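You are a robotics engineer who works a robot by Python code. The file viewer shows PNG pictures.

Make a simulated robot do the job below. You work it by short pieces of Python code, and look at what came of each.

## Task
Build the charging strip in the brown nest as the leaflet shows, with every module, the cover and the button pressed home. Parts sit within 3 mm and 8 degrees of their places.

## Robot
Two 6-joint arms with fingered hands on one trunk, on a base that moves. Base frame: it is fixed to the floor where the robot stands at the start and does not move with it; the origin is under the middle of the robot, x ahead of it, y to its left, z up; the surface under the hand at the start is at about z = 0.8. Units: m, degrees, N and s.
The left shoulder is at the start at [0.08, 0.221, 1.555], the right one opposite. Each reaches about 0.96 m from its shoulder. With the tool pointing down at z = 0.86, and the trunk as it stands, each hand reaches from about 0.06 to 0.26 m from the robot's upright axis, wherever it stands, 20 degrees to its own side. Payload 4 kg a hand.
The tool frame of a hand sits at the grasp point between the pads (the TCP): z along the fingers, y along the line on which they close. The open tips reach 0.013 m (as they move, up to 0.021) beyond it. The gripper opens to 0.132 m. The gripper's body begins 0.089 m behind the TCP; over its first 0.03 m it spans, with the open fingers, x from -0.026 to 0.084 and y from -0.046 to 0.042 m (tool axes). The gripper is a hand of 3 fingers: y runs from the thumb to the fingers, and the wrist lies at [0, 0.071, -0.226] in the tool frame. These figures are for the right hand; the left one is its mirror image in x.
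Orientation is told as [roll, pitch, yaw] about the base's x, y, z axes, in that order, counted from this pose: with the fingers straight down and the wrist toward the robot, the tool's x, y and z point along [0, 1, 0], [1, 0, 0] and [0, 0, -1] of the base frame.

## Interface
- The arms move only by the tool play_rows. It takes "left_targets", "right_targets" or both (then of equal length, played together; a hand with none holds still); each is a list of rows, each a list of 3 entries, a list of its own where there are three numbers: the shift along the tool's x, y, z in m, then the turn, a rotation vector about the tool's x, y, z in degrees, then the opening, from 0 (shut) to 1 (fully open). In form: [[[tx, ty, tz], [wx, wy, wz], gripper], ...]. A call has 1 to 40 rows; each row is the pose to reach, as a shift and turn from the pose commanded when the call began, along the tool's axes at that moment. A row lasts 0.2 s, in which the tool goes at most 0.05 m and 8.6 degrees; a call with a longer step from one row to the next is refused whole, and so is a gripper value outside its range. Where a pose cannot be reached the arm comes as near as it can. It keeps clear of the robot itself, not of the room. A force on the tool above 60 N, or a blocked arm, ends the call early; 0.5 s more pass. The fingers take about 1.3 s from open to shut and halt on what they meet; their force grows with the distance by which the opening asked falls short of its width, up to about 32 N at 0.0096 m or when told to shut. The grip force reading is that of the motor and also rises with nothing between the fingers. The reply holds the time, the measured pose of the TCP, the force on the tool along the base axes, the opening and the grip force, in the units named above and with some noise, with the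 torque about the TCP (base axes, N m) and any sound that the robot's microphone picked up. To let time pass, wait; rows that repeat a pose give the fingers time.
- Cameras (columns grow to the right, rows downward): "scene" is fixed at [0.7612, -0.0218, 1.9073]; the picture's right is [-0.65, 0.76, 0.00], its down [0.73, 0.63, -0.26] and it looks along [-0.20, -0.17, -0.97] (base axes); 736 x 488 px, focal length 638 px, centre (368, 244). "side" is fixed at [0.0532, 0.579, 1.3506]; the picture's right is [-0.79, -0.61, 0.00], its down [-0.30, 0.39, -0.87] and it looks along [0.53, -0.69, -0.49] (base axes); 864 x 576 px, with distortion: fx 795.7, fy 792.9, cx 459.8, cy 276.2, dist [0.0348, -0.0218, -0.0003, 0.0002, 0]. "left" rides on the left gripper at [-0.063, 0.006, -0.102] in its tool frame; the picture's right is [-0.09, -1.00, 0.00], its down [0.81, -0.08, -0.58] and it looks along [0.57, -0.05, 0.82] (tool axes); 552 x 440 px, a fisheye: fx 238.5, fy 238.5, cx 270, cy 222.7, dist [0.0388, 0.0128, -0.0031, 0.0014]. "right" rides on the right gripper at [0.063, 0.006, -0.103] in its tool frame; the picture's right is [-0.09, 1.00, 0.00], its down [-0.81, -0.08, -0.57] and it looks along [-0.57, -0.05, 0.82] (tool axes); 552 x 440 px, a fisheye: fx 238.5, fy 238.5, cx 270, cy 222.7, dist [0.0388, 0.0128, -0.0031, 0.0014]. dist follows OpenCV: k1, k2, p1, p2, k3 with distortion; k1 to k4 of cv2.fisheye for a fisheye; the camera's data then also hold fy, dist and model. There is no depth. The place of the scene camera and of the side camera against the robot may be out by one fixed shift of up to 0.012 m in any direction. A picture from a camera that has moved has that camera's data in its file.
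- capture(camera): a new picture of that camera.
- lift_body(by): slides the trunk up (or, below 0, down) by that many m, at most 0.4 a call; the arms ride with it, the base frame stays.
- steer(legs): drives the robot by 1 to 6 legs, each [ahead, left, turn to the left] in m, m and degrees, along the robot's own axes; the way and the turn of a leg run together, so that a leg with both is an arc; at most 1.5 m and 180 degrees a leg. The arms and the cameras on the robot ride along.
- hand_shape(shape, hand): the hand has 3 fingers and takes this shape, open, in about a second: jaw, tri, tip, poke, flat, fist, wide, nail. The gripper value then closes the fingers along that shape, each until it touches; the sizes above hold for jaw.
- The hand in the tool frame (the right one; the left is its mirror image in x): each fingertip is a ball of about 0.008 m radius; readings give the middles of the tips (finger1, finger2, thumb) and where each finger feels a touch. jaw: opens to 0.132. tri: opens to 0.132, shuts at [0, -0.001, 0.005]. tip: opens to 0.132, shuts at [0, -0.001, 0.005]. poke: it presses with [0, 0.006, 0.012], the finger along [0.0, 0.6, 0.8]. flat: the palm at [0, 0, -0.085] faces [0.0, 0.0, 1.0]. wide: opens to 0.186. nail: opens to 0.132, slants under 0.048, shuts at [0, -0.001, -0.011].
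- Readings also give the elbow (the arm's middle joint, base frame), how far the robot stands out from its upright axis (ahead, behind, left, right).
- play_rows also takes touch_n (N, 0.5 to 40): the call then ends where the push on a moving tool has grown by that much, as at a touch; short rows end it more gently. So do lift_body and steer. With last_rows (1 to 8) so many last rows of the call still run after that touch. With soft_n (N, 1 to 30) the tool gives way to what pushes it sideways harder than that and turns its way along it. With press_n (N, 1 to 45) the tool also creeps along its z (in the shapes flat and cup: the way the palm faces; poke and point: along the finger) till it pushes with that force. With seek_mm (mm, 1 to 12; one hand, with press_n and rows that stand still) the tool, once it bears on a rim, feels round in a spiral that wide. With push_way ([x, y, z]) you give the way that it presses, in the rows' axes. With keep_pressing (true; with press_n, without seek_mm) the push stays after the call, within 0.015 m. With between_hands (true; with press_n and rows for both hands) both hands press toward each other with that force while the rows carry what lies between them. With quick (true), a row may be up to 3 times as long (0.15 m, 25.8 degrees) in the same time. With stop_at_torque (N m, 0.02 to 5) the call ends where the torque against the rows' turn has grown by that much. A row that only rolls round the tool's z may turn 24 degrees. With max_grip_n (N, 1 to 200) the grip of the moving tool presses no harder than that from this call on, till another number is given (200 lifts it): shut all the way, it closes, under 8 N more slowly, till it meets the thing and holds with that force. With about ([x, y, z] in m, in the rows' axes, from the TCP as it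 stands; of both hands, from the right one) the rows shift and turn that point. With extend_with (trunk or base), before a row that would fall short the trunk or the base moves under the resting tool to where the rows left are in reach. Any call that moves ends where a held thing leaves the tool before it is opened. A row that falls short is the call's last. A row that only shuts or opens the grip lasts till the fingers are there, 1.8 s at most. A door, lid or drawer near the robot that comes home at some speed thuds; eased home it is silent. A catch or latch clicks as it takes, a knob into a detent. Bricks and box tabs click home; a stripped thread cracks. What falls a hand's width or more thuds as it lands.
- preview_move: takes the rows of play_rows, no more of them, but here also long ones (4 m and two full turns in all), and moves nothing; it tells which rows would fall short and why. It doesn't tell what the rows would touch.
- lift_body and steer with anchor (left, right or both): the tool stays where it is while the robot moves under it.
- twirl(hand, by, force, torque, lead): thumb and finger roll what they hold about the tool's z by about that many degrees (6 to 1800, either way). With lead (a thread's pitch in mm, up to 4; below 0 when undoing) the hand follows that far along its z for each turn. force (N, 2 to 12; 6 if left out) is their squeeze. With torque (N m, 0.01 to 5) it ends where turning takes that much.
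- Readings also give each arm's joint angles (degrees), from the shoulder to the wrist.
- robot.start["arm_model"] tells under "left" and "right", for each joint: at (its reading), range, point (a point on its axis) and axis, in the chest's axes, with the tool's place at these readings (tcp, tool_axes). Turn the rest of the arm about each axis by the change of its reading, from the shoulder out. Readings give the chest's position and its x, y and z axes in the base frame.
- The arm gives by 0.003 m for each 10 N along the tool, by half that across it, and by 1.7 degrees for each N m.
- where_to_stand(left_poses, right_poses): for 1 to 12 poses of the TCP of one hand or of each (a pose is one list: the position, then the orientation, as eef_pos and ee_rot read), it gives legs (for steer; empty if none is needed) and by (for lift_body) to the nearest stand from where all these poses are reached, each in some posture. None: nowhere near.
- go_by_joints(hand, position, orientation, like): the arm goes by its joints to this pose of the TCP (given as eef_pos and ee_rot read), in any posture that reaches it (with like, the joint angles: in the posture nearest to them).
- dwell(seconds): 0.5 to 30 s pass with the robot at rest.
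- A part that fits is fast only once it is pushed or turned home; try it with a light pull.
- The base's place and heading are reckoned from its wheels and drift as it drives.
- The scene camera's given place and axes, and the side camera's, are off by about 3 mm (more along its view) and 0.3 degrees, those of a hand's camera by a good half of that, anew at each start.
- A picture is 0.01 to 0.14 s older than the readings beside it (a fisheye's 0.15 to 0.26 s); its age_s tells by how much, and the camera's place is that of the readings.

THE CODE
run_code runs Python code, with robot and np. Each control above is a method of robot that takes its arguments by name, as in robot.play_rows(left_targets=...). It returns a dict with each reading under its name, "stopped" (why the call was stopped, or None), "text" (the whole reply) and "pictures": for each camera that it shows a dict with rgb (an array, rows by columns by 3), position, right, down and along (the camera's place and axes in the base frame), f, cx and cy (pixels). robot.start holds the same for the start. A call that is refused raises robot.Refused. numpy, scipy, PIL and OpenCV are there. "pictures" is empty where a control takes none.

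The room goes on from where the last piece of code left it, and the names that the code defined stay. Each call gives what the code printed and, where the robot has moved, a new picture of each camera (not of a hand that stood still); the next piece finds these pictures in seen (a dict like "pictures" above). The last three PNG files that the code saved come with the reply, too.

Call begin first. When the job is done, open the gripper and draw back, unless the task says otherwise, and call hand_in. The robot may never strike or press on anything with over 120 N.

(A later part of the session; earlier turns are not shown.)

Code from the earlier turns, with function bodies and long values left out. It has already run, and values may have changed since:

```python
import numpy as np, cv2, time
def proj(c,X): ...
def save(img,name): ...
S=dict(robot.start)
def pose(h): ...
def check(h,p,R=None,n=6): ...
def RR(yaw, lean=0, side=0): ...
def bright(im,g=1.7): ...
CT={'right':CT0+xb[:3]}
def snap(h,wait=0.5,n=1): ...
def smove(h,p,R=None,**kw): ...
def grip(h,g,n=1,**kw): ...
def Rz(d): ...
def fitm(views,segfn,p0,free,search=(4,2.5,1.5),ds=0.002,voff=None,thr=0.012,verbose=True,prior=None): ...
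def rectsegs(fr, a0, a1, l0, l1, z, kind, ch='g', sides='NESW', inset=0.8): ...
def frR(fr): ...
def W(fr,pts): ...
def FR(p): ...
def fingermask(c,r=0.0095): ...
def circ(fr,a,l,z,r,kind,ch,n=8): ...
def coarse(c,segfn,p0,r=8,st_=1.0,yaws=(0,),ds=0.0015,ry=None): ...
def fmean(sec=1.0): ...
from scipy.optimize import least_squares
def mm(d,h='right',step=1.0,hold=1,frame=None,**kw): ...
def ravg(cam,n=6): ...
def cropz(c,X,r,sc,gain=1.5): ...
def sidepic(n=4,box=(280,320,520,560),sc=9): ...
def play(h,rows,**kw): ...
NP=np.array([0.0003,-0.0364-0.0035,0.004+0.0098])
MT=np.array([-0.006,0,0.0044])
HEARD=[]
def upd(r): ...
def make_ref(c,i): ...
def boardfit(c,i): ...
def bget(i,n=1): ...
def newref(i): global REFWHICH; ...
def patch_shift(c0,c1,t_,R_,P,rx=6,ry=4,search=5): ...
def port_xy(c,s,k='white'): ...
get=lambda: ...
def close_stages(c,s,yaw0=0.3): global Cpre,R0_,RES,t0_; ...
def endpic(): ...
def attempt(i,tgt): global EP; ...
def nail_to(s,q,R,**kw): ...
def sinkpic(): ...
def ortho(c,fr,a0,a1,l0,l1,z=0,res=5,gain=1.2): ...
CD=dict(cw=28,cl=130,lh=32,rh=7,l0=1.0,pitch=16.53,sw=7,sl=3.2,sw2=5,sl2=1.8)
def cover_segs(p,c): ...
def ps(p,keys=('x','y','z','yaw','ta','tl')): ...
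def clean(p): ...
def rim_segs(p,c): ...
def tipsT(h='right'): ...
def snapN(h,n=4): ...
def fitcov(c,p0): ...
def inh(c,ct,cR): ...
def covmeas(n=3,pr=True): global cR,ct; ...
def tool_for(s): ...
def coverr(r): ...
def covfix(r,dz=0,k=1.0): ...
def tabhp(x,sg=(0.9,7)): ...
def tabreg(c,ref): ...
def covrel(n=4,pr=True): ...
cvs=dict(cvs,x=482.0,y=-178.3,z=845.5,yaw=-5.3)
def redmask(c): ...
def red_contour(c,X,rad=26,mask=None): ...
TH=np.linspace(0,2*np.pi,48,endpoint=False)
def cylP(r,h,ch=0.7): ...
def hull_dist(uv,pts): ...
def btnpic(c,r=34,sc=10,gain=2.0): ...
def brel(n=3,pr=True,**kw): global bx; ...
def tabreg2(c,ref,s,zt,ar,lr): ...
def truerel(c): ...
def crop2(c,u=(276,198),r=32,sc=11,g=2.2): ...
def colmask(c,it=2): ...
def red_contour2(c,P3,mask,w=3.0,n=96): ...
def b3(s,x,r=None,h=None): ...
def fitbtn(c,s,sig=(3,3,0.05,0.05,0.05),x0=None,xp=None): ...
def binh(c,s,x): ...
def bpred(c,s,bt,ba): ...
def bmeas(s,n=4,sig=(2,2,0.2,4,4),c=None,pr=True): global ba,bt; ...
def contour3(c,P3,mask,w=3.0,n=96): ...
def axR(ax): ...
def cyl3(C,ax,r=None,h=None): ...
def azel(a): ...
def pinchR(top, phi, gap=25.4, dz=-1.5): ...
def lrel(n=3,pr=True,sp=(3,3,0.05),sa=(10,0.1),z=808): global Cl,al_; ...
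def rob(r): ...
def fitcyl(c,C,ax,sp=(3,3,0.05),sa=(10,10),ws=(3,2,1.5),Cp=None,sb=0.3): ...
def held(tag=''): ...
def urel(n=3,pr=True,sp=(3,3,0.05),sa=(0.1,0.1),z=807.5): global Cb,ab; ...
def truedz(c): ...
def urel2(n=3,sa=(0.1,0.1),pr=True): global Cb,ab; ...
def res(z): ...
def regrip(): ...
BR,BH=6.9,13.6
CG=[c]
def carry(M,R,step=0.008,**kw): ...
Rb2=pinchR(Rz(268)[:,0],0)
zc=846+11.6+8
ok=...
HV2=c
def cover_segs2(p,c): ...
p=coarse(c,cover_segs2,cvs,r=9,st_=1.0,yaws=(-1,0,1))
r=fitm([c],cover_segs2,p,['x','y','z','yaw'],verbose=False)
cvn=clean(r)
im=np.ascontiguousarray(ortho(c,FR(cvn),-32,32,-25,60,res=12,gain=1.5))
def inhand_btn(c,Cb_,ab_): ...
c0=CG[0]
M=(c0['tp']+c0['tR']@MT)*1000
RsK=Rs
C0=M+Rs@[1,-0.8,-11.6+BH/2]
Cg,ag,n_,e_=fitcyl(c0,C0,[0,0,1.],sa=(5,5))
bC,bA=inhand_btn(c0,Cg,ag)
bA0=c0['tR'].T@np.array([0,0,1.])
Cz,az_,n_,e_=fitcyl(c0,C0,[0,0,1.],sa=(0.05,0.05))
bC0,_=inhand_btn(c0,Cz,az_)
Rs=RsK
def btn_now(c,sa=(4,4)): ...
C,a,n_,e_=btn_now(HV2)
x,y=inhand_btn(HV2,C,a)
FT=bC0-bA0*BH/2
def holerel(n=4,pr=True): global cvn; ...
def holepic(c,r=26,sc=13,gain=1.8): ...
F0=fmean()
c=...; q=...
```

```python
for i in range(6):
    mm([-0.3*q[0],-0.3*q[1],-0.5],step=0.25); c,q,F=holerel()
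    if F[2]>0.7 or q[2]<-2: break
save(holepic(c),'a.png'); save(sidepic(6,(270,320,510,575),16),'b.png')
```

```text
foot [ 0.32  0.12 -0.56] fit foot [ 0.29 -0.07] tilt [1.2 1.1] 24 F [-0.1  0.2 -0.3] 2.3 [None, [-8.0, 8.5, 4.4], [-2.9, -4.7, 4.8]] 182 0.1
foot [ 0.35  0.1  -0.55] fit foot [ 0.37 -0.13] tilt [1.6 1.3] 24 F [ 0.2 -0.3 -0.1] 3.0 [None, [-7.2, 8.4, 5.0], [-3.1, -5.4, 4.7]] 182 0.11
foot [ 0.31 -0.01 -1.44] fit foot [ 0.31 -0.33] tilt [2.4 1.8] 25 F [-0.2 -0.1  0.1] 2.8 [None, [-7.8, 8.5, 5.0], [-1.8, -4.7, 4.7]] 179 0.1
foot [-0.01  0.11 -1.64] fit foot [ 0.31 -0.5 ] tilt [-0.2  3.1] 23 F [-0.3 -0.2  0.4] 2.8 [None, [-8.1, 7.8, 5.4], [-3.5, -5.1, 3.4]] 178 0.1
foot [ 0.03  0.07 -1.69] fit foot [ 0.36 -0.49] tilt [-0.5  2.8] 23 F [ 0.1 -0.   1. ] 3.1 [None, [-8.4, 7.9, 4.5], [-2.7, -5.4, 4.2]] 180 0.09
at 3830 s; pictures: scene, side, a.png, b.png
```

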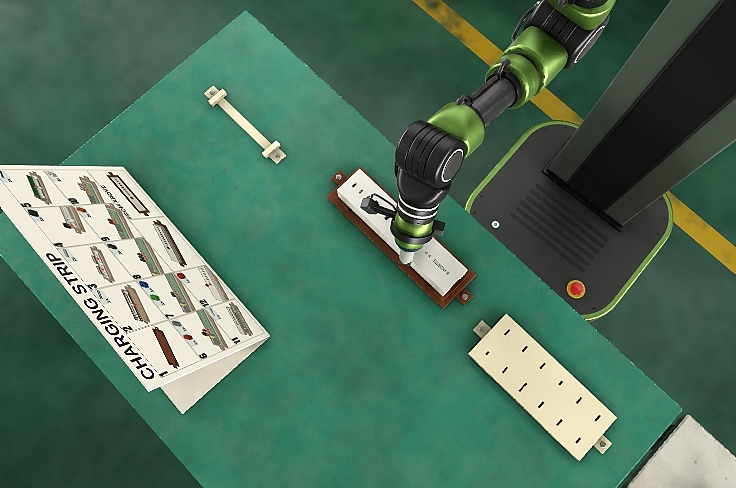

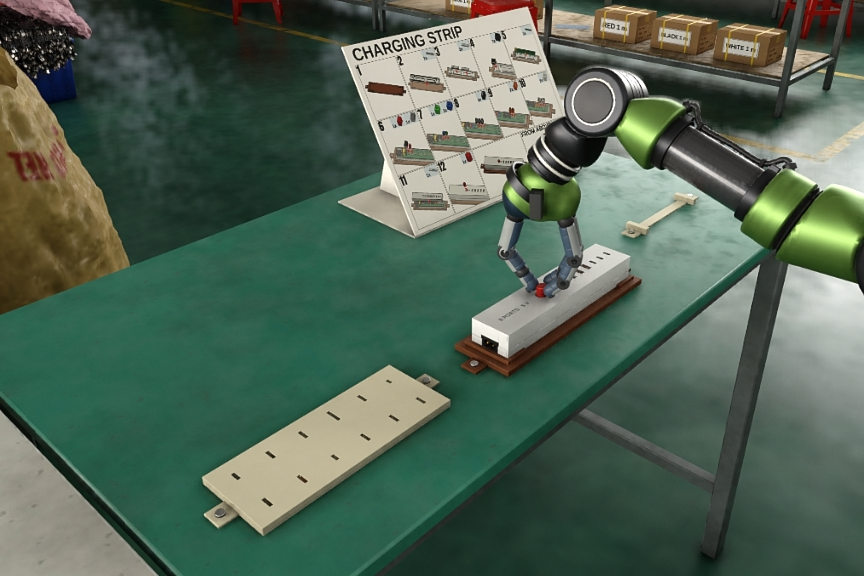

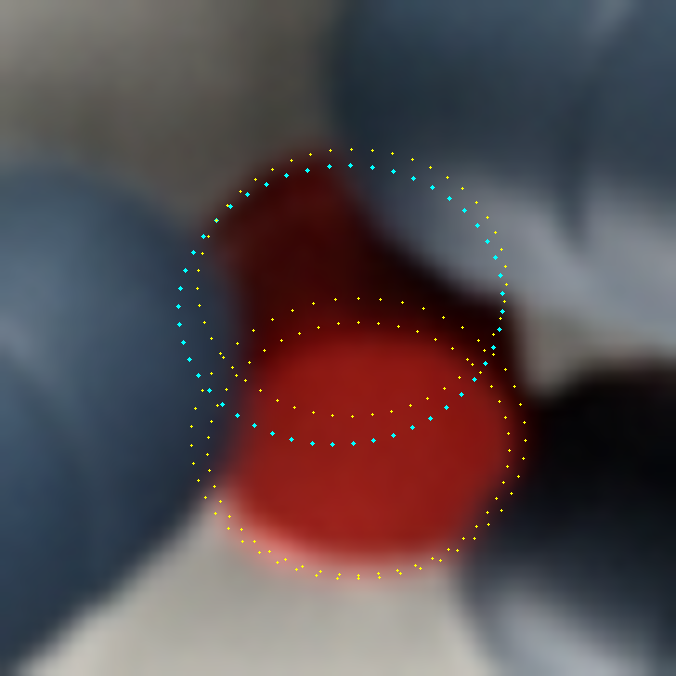

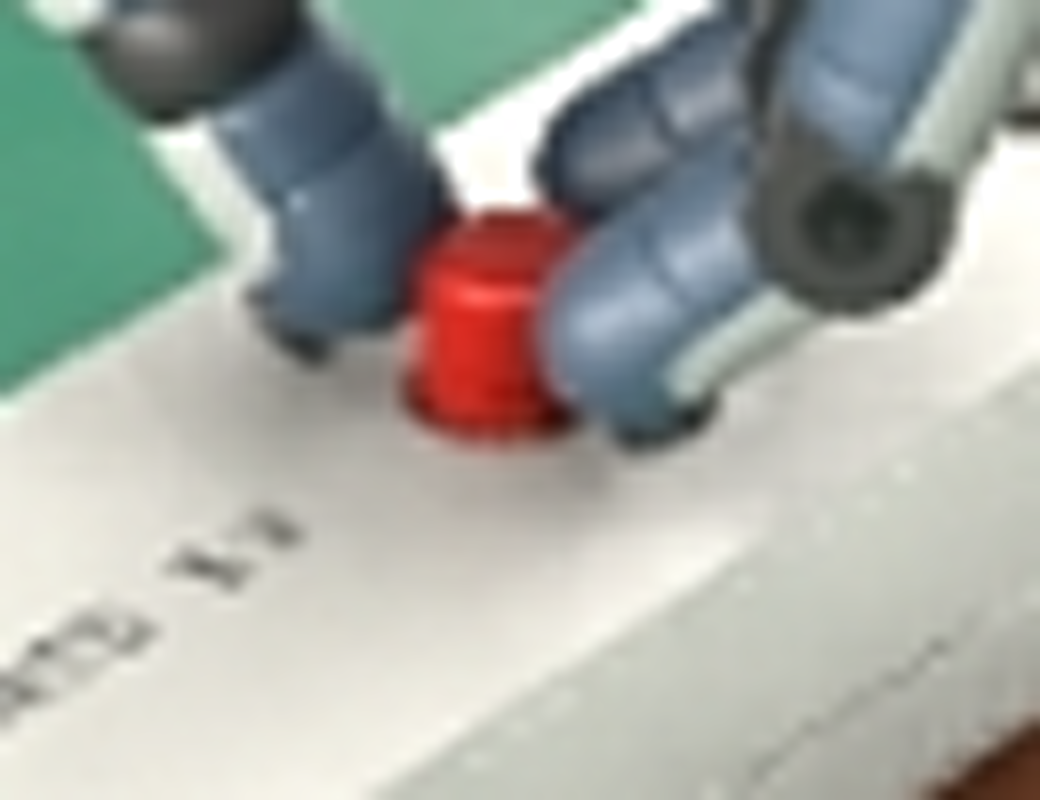

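```python
n0=len(HEARD); Rc=pose('right')[1]; v=Rc.T@np.array([0,0,0.001])
play('right',[[list(map(float,v*z)),[0,0,0],g] for z,g in ((0.2,0.10),(0.4,0.11),(0.7,0.14),(1.2,0.18),(2,0.22),(3,0.22),(3,0.22))],max_grip_n=20)
c=snap('right',0.6,6); fingermask(c); r=fitm([c],cover_segs2,cvn,['x','y','z','yaw'],verbose=False); cvn=clean(r); c['H']=W(FR(cvn),[0,32,0])*1000
def topfit(c,z0=8):
    # top disc (centre relative to the hole) from the outline that stands above the cover
    def P3(x): 
        rings=[np.c_[rr*np.cos(TH)+x[0]*k,rr*np.sin(TH)+x[1]*k,np.full(48,z)] for rr,z,k in ((BR,0,0),(BR,x[2]-0.7,1),(BR-0.7,x[2],1))]
        return (c['H']+np.vstack(rings)@Rs.T)/1000
    best=None
    for zz in np.arange(1,13,1.0):
        pts=contour3(c,P3([0,0,zz]),colmask(c,1),1.5)
        if len(pts)>10:
            s_=np.exp(-hull_dist(proj(c,P3([0,0,zz])),pts)**2/0.5).sum()
            if best is None or s_>best[0]: best=(s_,zz)
    x=np.array([0,0,best[1]])
    for w in (2.5,1.5):
        pts=contour3(c,P3(x),colmask(c,1),w); x=least_squares(lambda x:np.r_[rob(hull_dist(proj(c,P3(x)),pts)/0.3),x[0]/0.02,x[1]/1.0],x).x
    c['b3']=P3(x); c['bpts']=pts; return np.round(x,2),len(pts)
print('top above cover',topfit(c),np.round(Rs.T@(fmean(0.6)-F0),1),HEARD[n0:])
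save(holepic(c),'a.png'); save(sidepic(6,(270,320,510,575),16),'b.png')
```

```text
top above cover (array([0.  , 0.06, 5.33]), 28) [0.4 0.2 0.1] []
at 3834 s; pictures: scene, right, side, a.png, b.png
```

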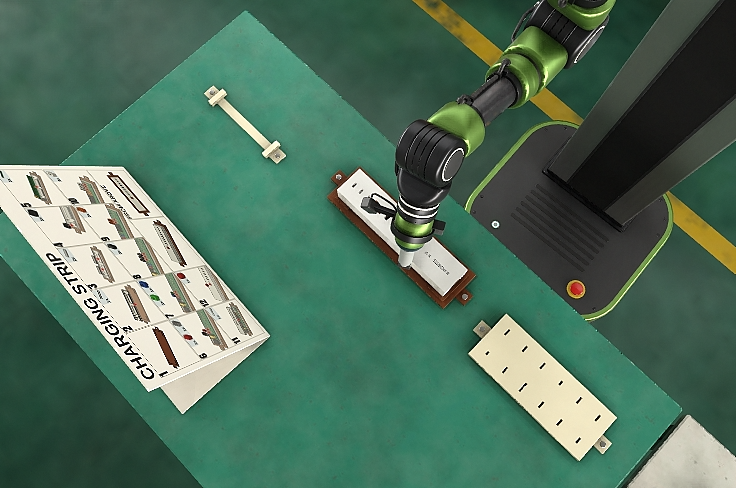

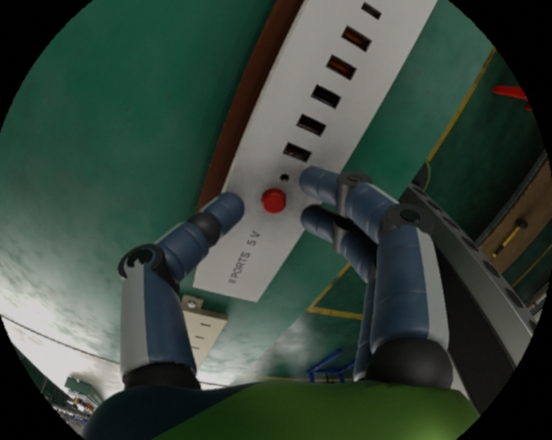

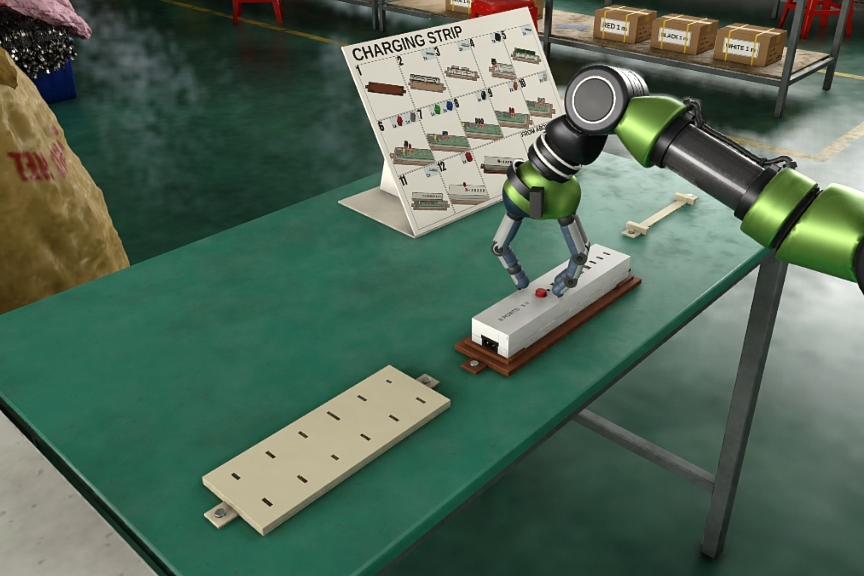

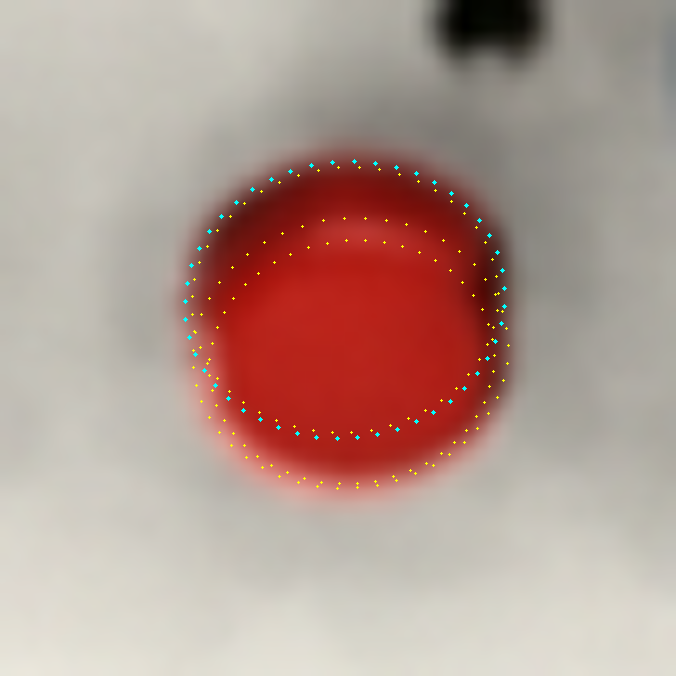

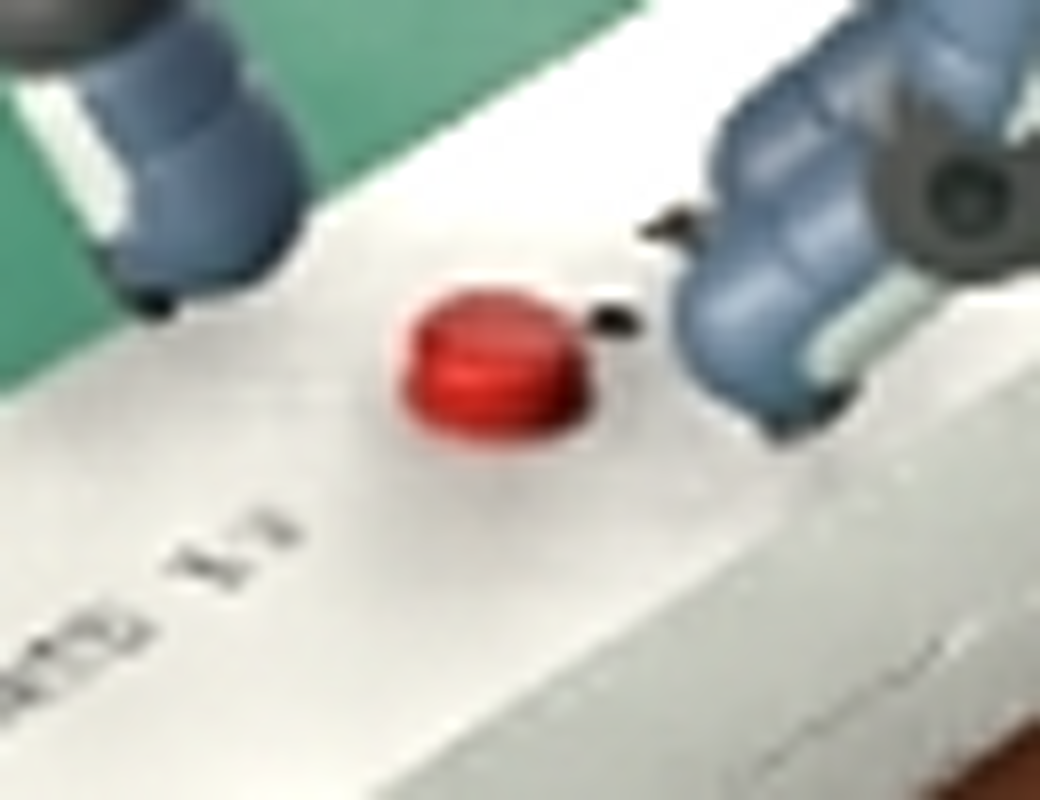

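```python
TOP0=c
mm([0,0,20],step=3); grip('right',0.42,n=2); Rn=RR(205)
H=W(FR(cvn),[0,32,0]); print(check('right',H+[0,0,0.010]-Rn@NP,Rn))
smove('right',H+[0,0,0.022]-Rn@NP,Rn,step=0.01); F0=fmean()
def nailrel(n=3,pr=True):
    global cvn
    c=snap('right',0.5,n); fingermask(c); r=fitm([c],cover_segs2,cvn,['x','y','z','yaw'],verbose=False)
    if r['_n']>60: cvn=clean(r)
    H=W(FR(cvn),[0,32,0])*1000; c['H']=H; q=Rs.T@((c['tp']+c['tR']@NP)*1000-H); F=Rs.T@(fmean(0.6)-F0); t=S.get('right_touch')
    if pr: print('nail',np.round(q,2),'F',np.round(F,1),None if not t else [None if x is None else np.round(Rs.T@((c['tp']+c['tR']@np.array(x))*1000-H),1).tolist() for x in t],r['_n'],round(r['_e'],2))
    return c,q,F
c,q,F=nailrel()
mm([-q[0],-q[1],8.5-q[2]],step=1.5,touch_n=2); c,q,F=nailrel()
save(sidepic(6,(260,320,500,580),13),'b.png')
```

```text
(array([  4.2, -11.1,   0. , 121.1,  20.2, -75.3, 149.8]), 6.204784163087215e-13)
nail [-0.75  1.19 23.69] F [-0.5 -0.1 -0.7] None 298 0.09
nail [ 0.07 -0.22  8.29] F [-0.4  0.2 -0.3] None 284 0.07
at 3845 s; pictures: scene, right, side, b.png
```

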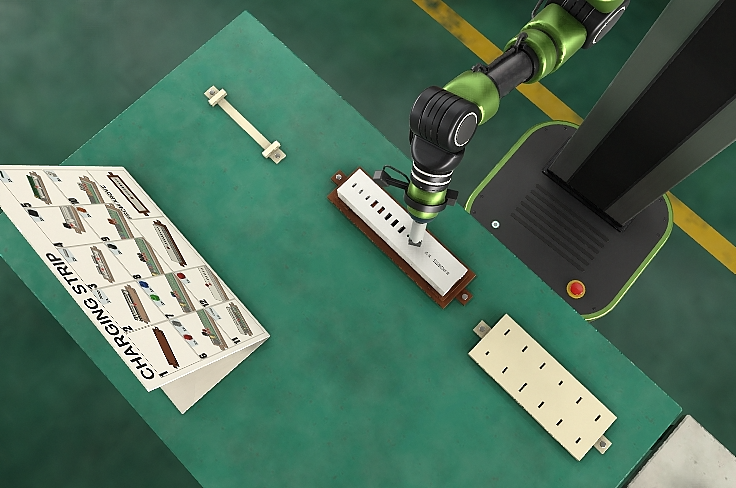

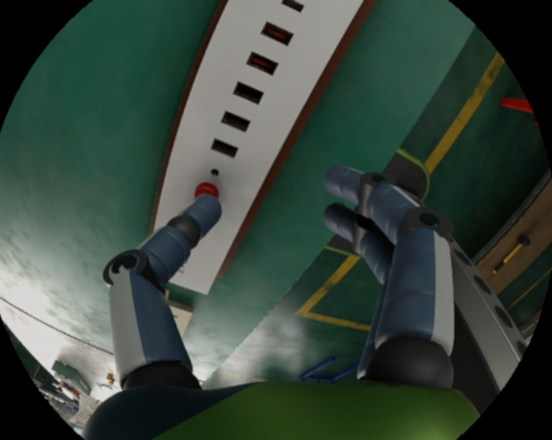

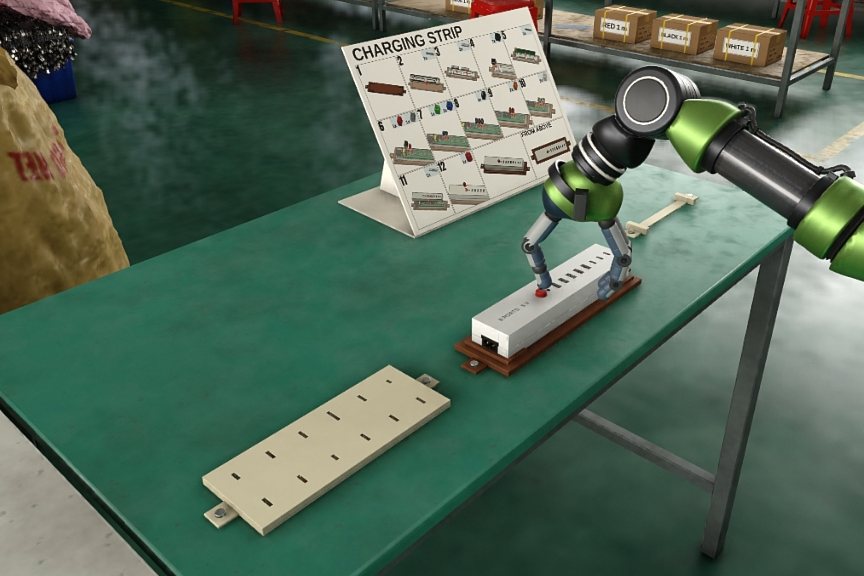

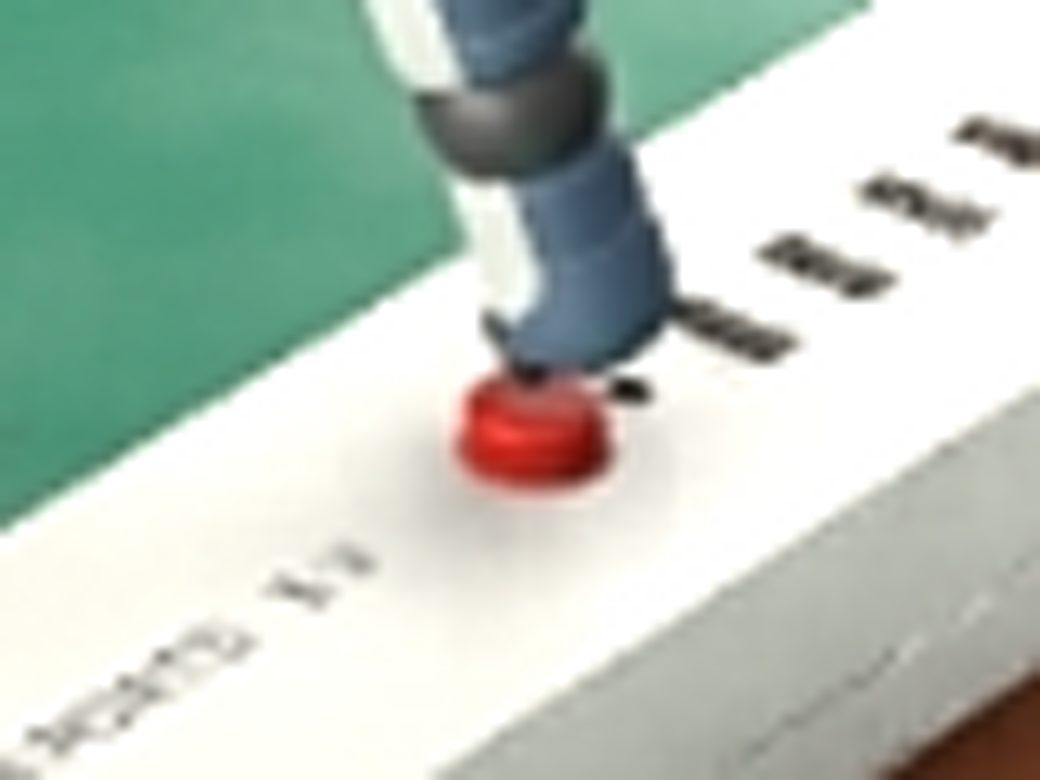

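```python
n0=len(HEARD)
mm([0,0,-2.0],step=0.5); c,q,F=nailrel(2)
for i in range(14):
    lat=np.clip(0.15*F[:2],-0.3,0.3) if F[2]>1 else -0.3*q[:2]
    mm([lat[0],lat[1],-1.0],step=0.35); c,q,F=nailrel(2)
    if len(HEARD)>n0 or F[2]>12.5 or np.abs(F[:2]).max()>3.5 or q[2]<-1: break
print(HEARD[n0:]); save(sidepic(6,(260,320,500,580),13),'b.png')
```

```text
nail [0.21 0.3  6.24] F [ 0.   0.1 -0.4] None 283 0.07
nail [0.29 0.01 4.96] F [-0.4  0.1 -0.2] [None, None, [3.2, 1.2, 3.8]] 280 0.08
nail [0.21 0.04 4.99] F [-0.4  0.2 -0.2] None 280 0.07
nail [0.03 0.39 4.66] F [0.2 0.1 3.1] [None, None, [0.5, 1.0, 3.6]] 281 0.08
nail [0.09 0.43 4.74] F [ 0.2 -0.1  4.4] [None, None, [0.7, 1.0, 5.0]] 283 0.07
nail [-0.07  0.72  4.37] F [-0.7 -0.6  5.6] [None, None, [-0.7, 0.9, 4.0]] 281 0.09
>> heard: snap
nail [-0.04  0.78  4.23] F [ 0.2 -1.   8. ] [None, None, [0.7, 0.5, 3.7]] 281 0.08
['heard: snap']
at 3860 s; pictures: scene, right, side, b.png
```

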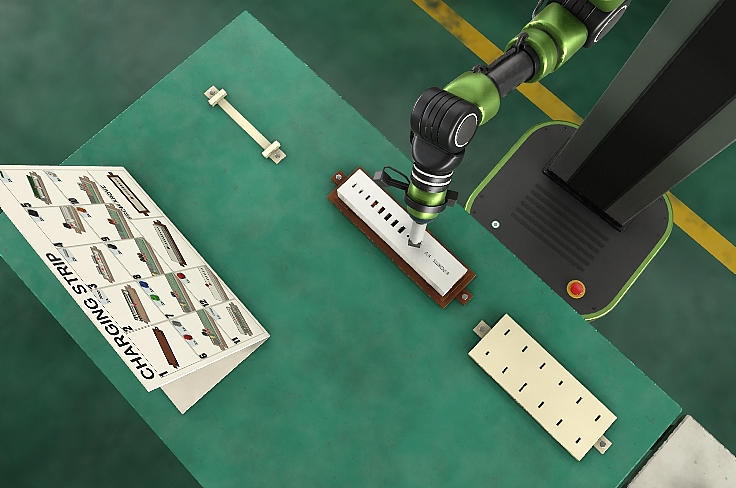

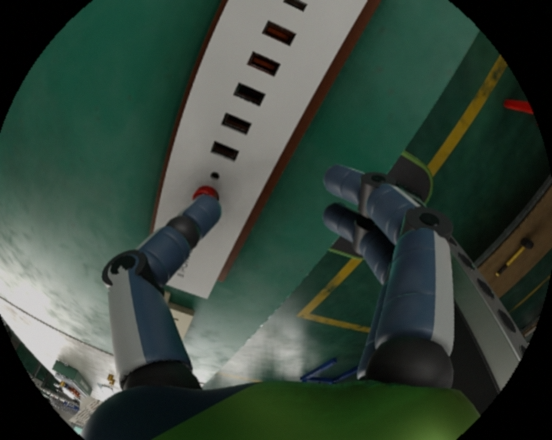

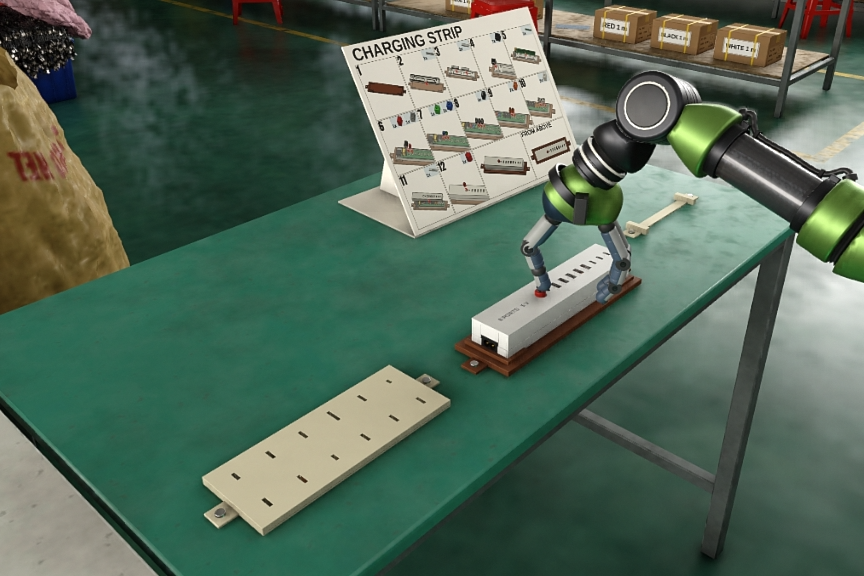

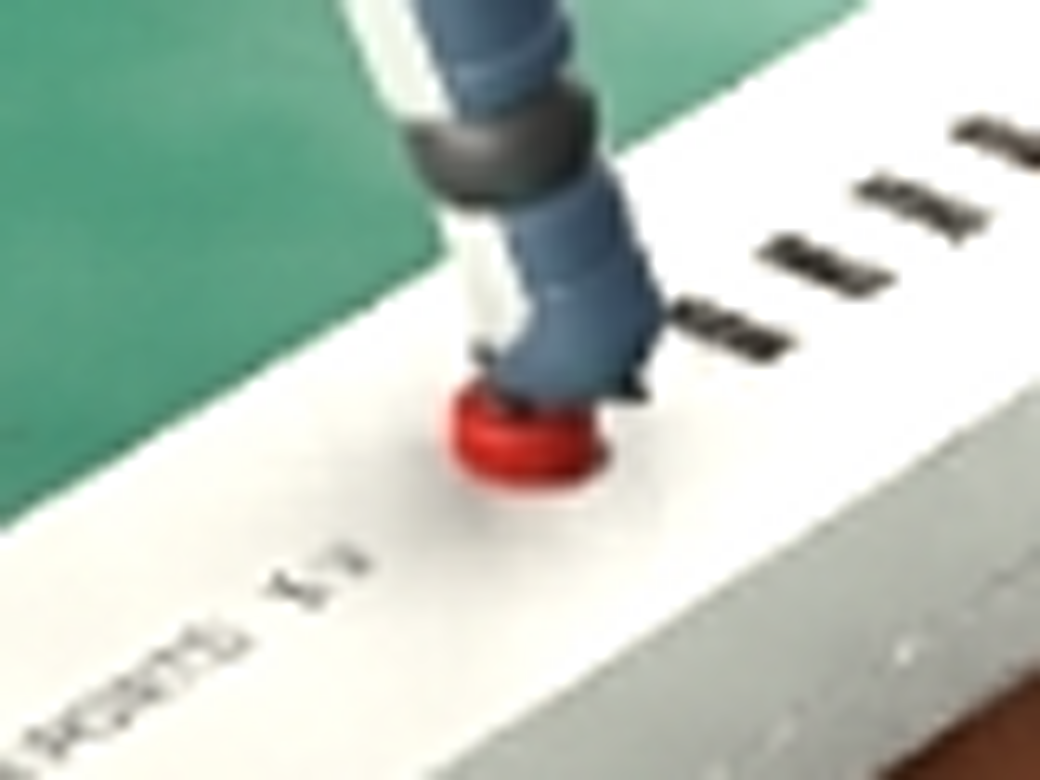

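```python
mm([0,0,6],step=0.6); mm([0,0,20],step=4); print(np.round(Rs.T@(fmean(0.6)-F0),1),HEARD[n0:])
smove('right',TOP0['tp']+[0,0,0.012],Rb2,step=0.008,touch_n=3)
c=snap('right',0.6,6); fingermask(c); r=fitm([c],cover_segs2,cvn,['x','y','z','yaw'],verbose=False); cvn=clean(r); c['H']=W(FR(cvn),[0,32,0])*1000
print(ps(cvn),'top above cover',topfit(c),HEARD[n0:]); TOP1=c
save(np.hstack([holepic(TOP0),holepic(c)]),'a.png'); save(sidepic(8,(230,380,450,650),7),'b.png')
```

```text
[ 0.3 -0.1 -0.2] ['heard: snap']
Traceback (most recent call last):
  File "code380", line 4, in <module>
    print(ps(cvn),'top above cover',topfit(c),HEARD[n0:]); TOP1=c
                                    ~~~~~~^^^
  File "code377", line 15, in topfit
    x=np.array([0,0,best[1]])
                    ~~~~^^^
TypeError: 'NoneType' object is not subscriptable
at 3867 s; pictures: scene, right, side
```

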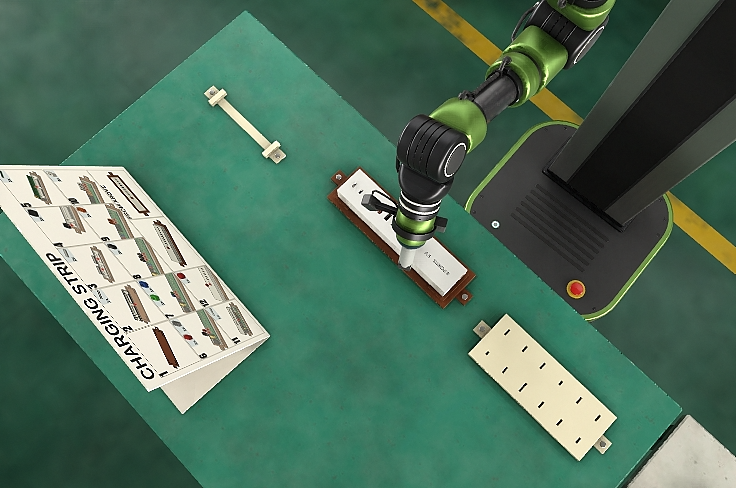

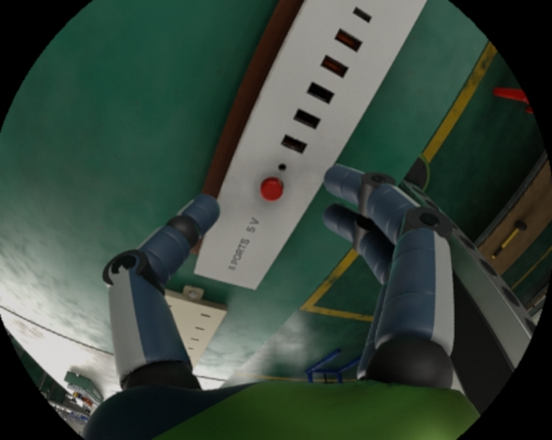

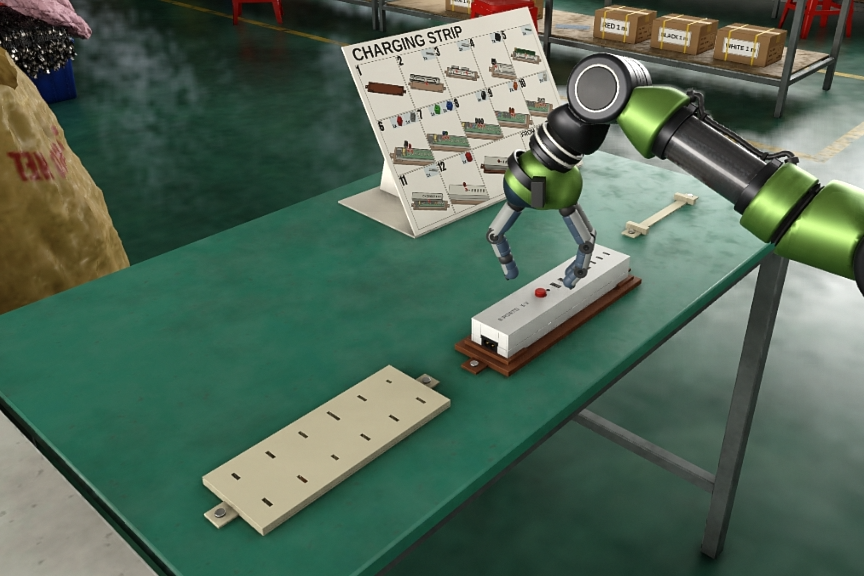

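```python
TOP1=c; c['b3']=TOP0['b3']-TOP0['H']/1000+c['H']/1000
print(ps(cvn),HEARD[n0:],HEARD[-6:])
save(np.hstack([holepic(TOP0),holepic(c)]),'a.png'); save(sidepic(10,(230,380,450,650),7),'b.png')
sd=ravg('side',10); save(cv2.resize(sd['rgb'][305:375,460:530],None,fx=14,fy=14,interpolation=cv2.INTER_CUBIC),'c.png')
```

```text
x=483.14 y=-185.65 z=845.84 yaw=-5.97 ta=0.00 tl=0.00 ['heard: snap'] ['heard: snap', 'stopped in row 6 (right hand): the held thing left the tool; the commanded pose is now the measured one', 'heard: snap']
at 3867 s; pictures: a.png, b.png, c.png
```

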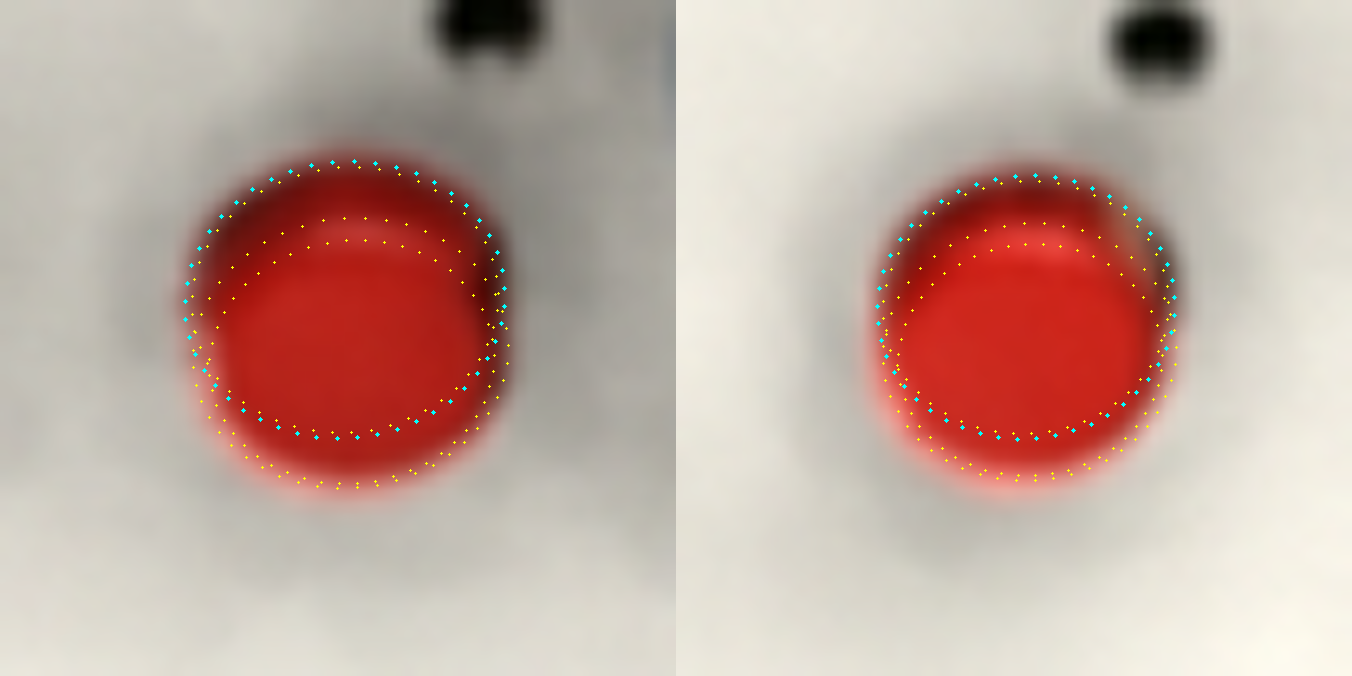

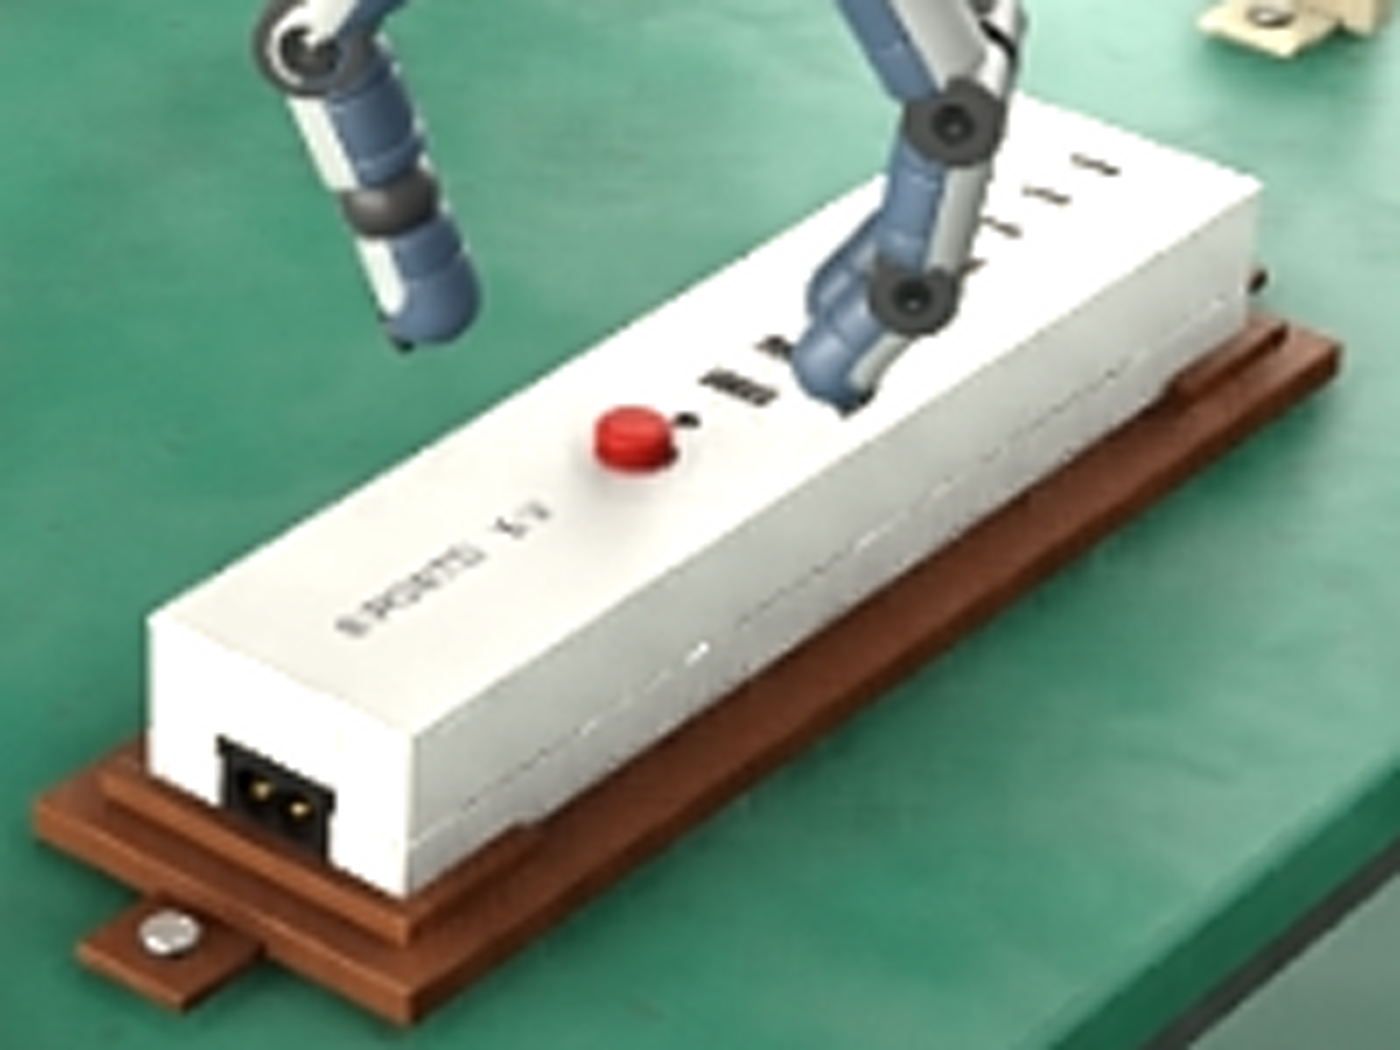

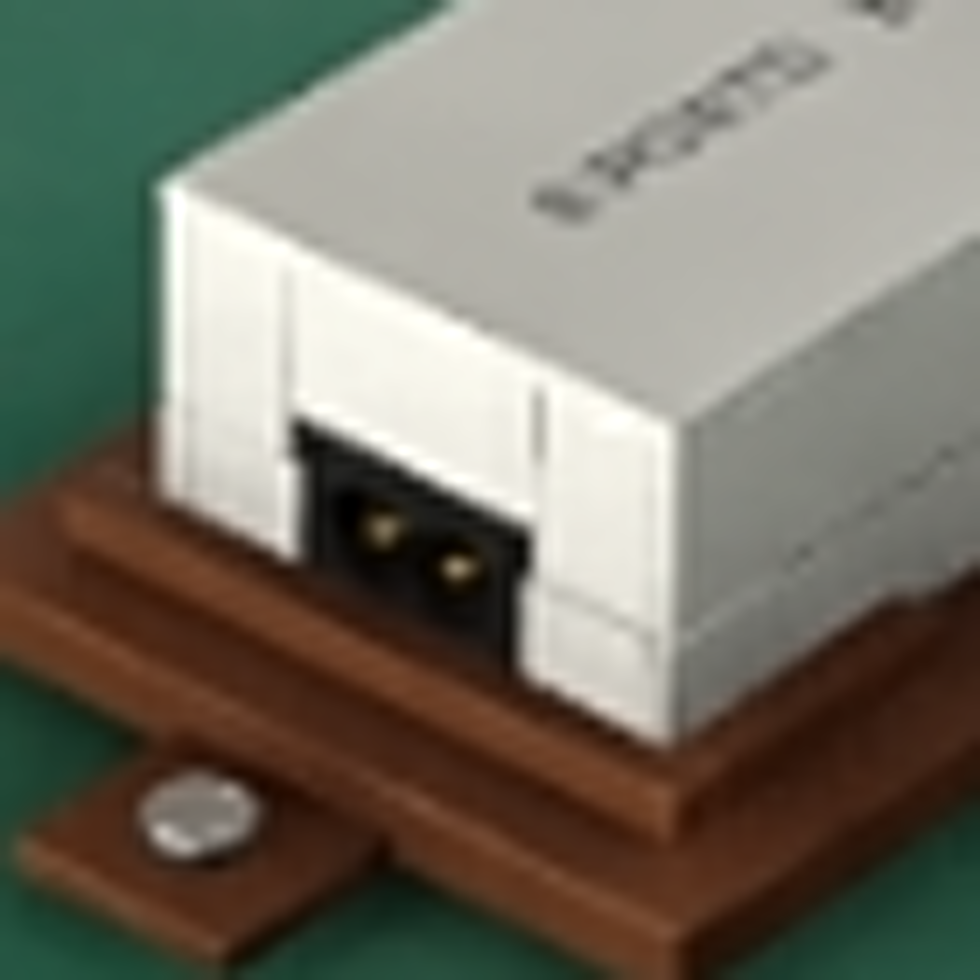

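```python
H=W(FR(cvn),[0,32,0]); Rn=RR(215); cam_off=Rn@CT['right']
P=H-cam_off; P[2]=0.885; print(np.round(P,3),check('right',P,Rn))
mm([0,0,12],step=4); smove('right',P,Rn,step=0.012); c=snap('right',0.6,8); fingermask(c)
def cover_segs3(p,c):
    s=cover_segs2(p,c); return s+rectsegs(FR(p),-CD['cw'],CD['cw'],-130,130,0,1,(0,0,1.0),sides='N',inset=2)
r=fitm([c],cover_segs3,cvn,['x','y','z','yaw'],verbose=False); print(ps(r),r['_n'],round(r['_e'],2)); cvf=clean(r)
im=ortho(c,FR(cvf),-14,14,10,46,z=5.0,res=25,gain=1.0); f=im.astype(float); m=(f[...,0]-f[...,1])>0.5*np.percentile(f[...,0]-f[...,1],97)
yy,xx=np.nonzero(m); print('top centre a,l rel. hole',np.round([xx.mean()/25-14,46-yy.mean()/25-32],2),'radius',round(np.sqrt(m.sum()/np.pi)/25,2))
im=np.ascontiguousarray(bright(im,1.4)); cv2.circle(im,(350,350),int(7*25),(0,255,255),1); save(im,'a.png')
```

```text
[ 0.454 -0.099  0.885] (array([ -7. ,  -9.1,   0. , 121.7,  19.3, -77.4, 151.8]), 5.989643775800829e-13)
x=483.68 y=-185.96 z=846.70 yaw=-6.00 ta=0.00 tl=0.00 206 0.07
top centre a,l rel. hole [0.4  0.18] radius 6.92
at 3871 s; pictures: scene, right, side, a.png
```

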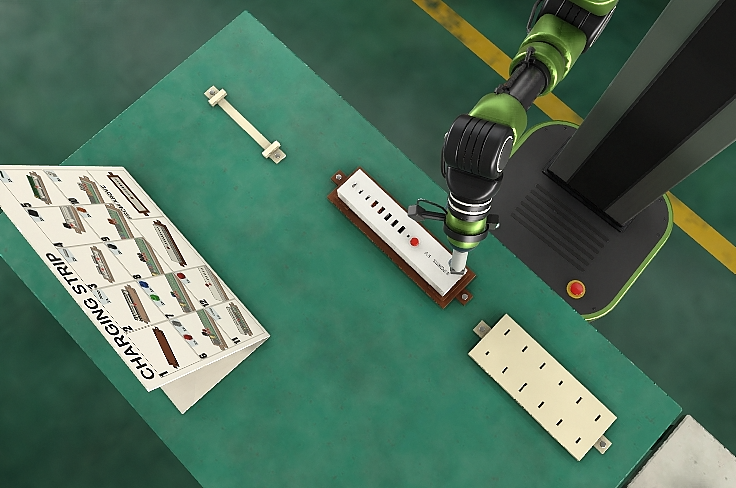

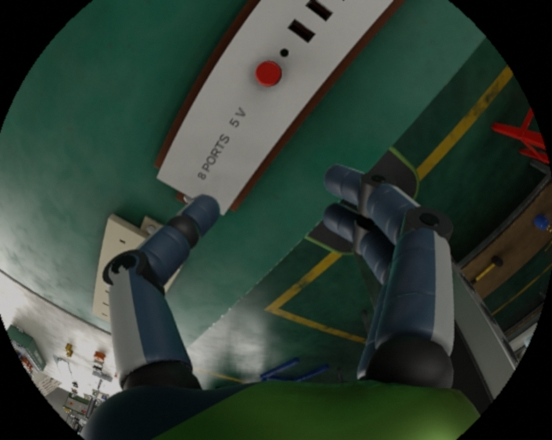

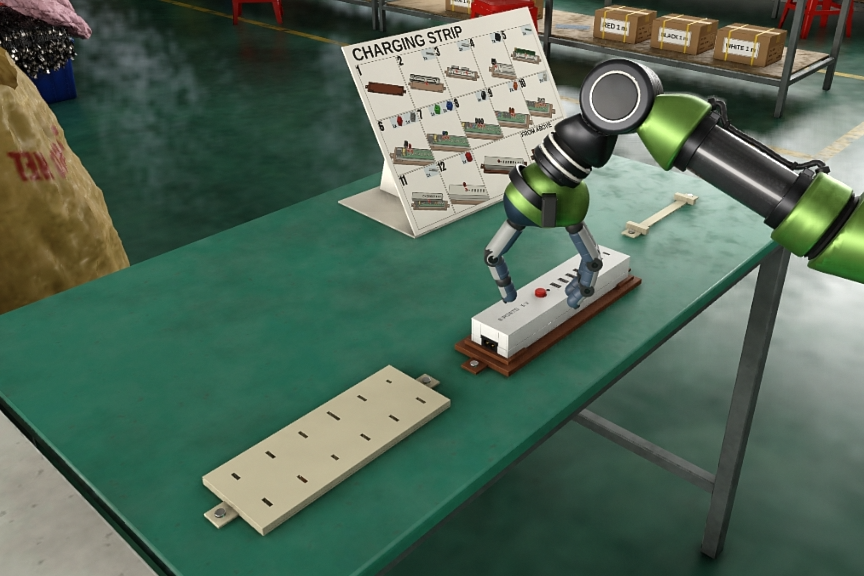

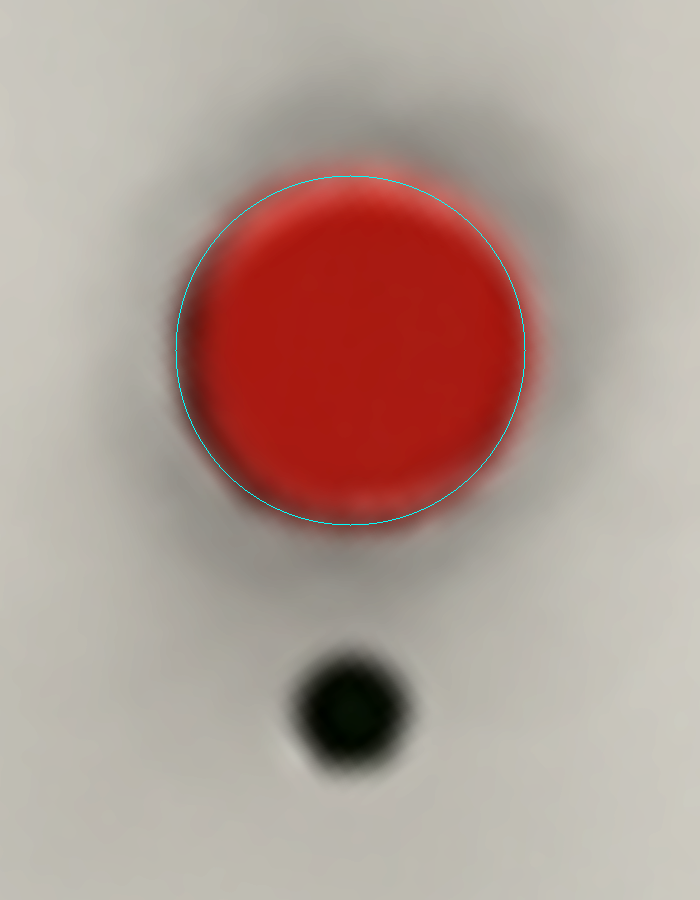

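```python
n0=len(HEARD)
mm([0,0,35],step=7); grip('right',1.0,n=2,max_grip_n=200)
smove('right',np.array([0.44,-0.36,0.96]),RR(195),step=0.03)
smove('right',np.array([0.36,-0.56,1.04]),RR(180),step=0.03)
upd(robot.dwell(seconds=4)); print(HEARD[n0:],S['right_opening'],S['left_opening'],np.round(S['right_eef_pos'],3),np.round(S['left_eef_pos'],3))
sc_=ravg('scene',6); save(cv2.resize(sc_['rgb'][150:325,315:490],None,fx=6,fy=6,interpolation=cv2.INTER_CUBIC),'a.png')
sd=ravg('side',6); save(cv2.resize(sd['rgb'][110:385,390:660],None,fx=4.2,fy=4.2,interpolation=cv2.INTER_CUBIC),'b.png')
```

```text
[] 0.1317 0.1322 [ 0.36  -0.559  1.042] [0.867 0.686 1.404]
at 3884 s; pictures: scene, right, side, a.png, b.png
```

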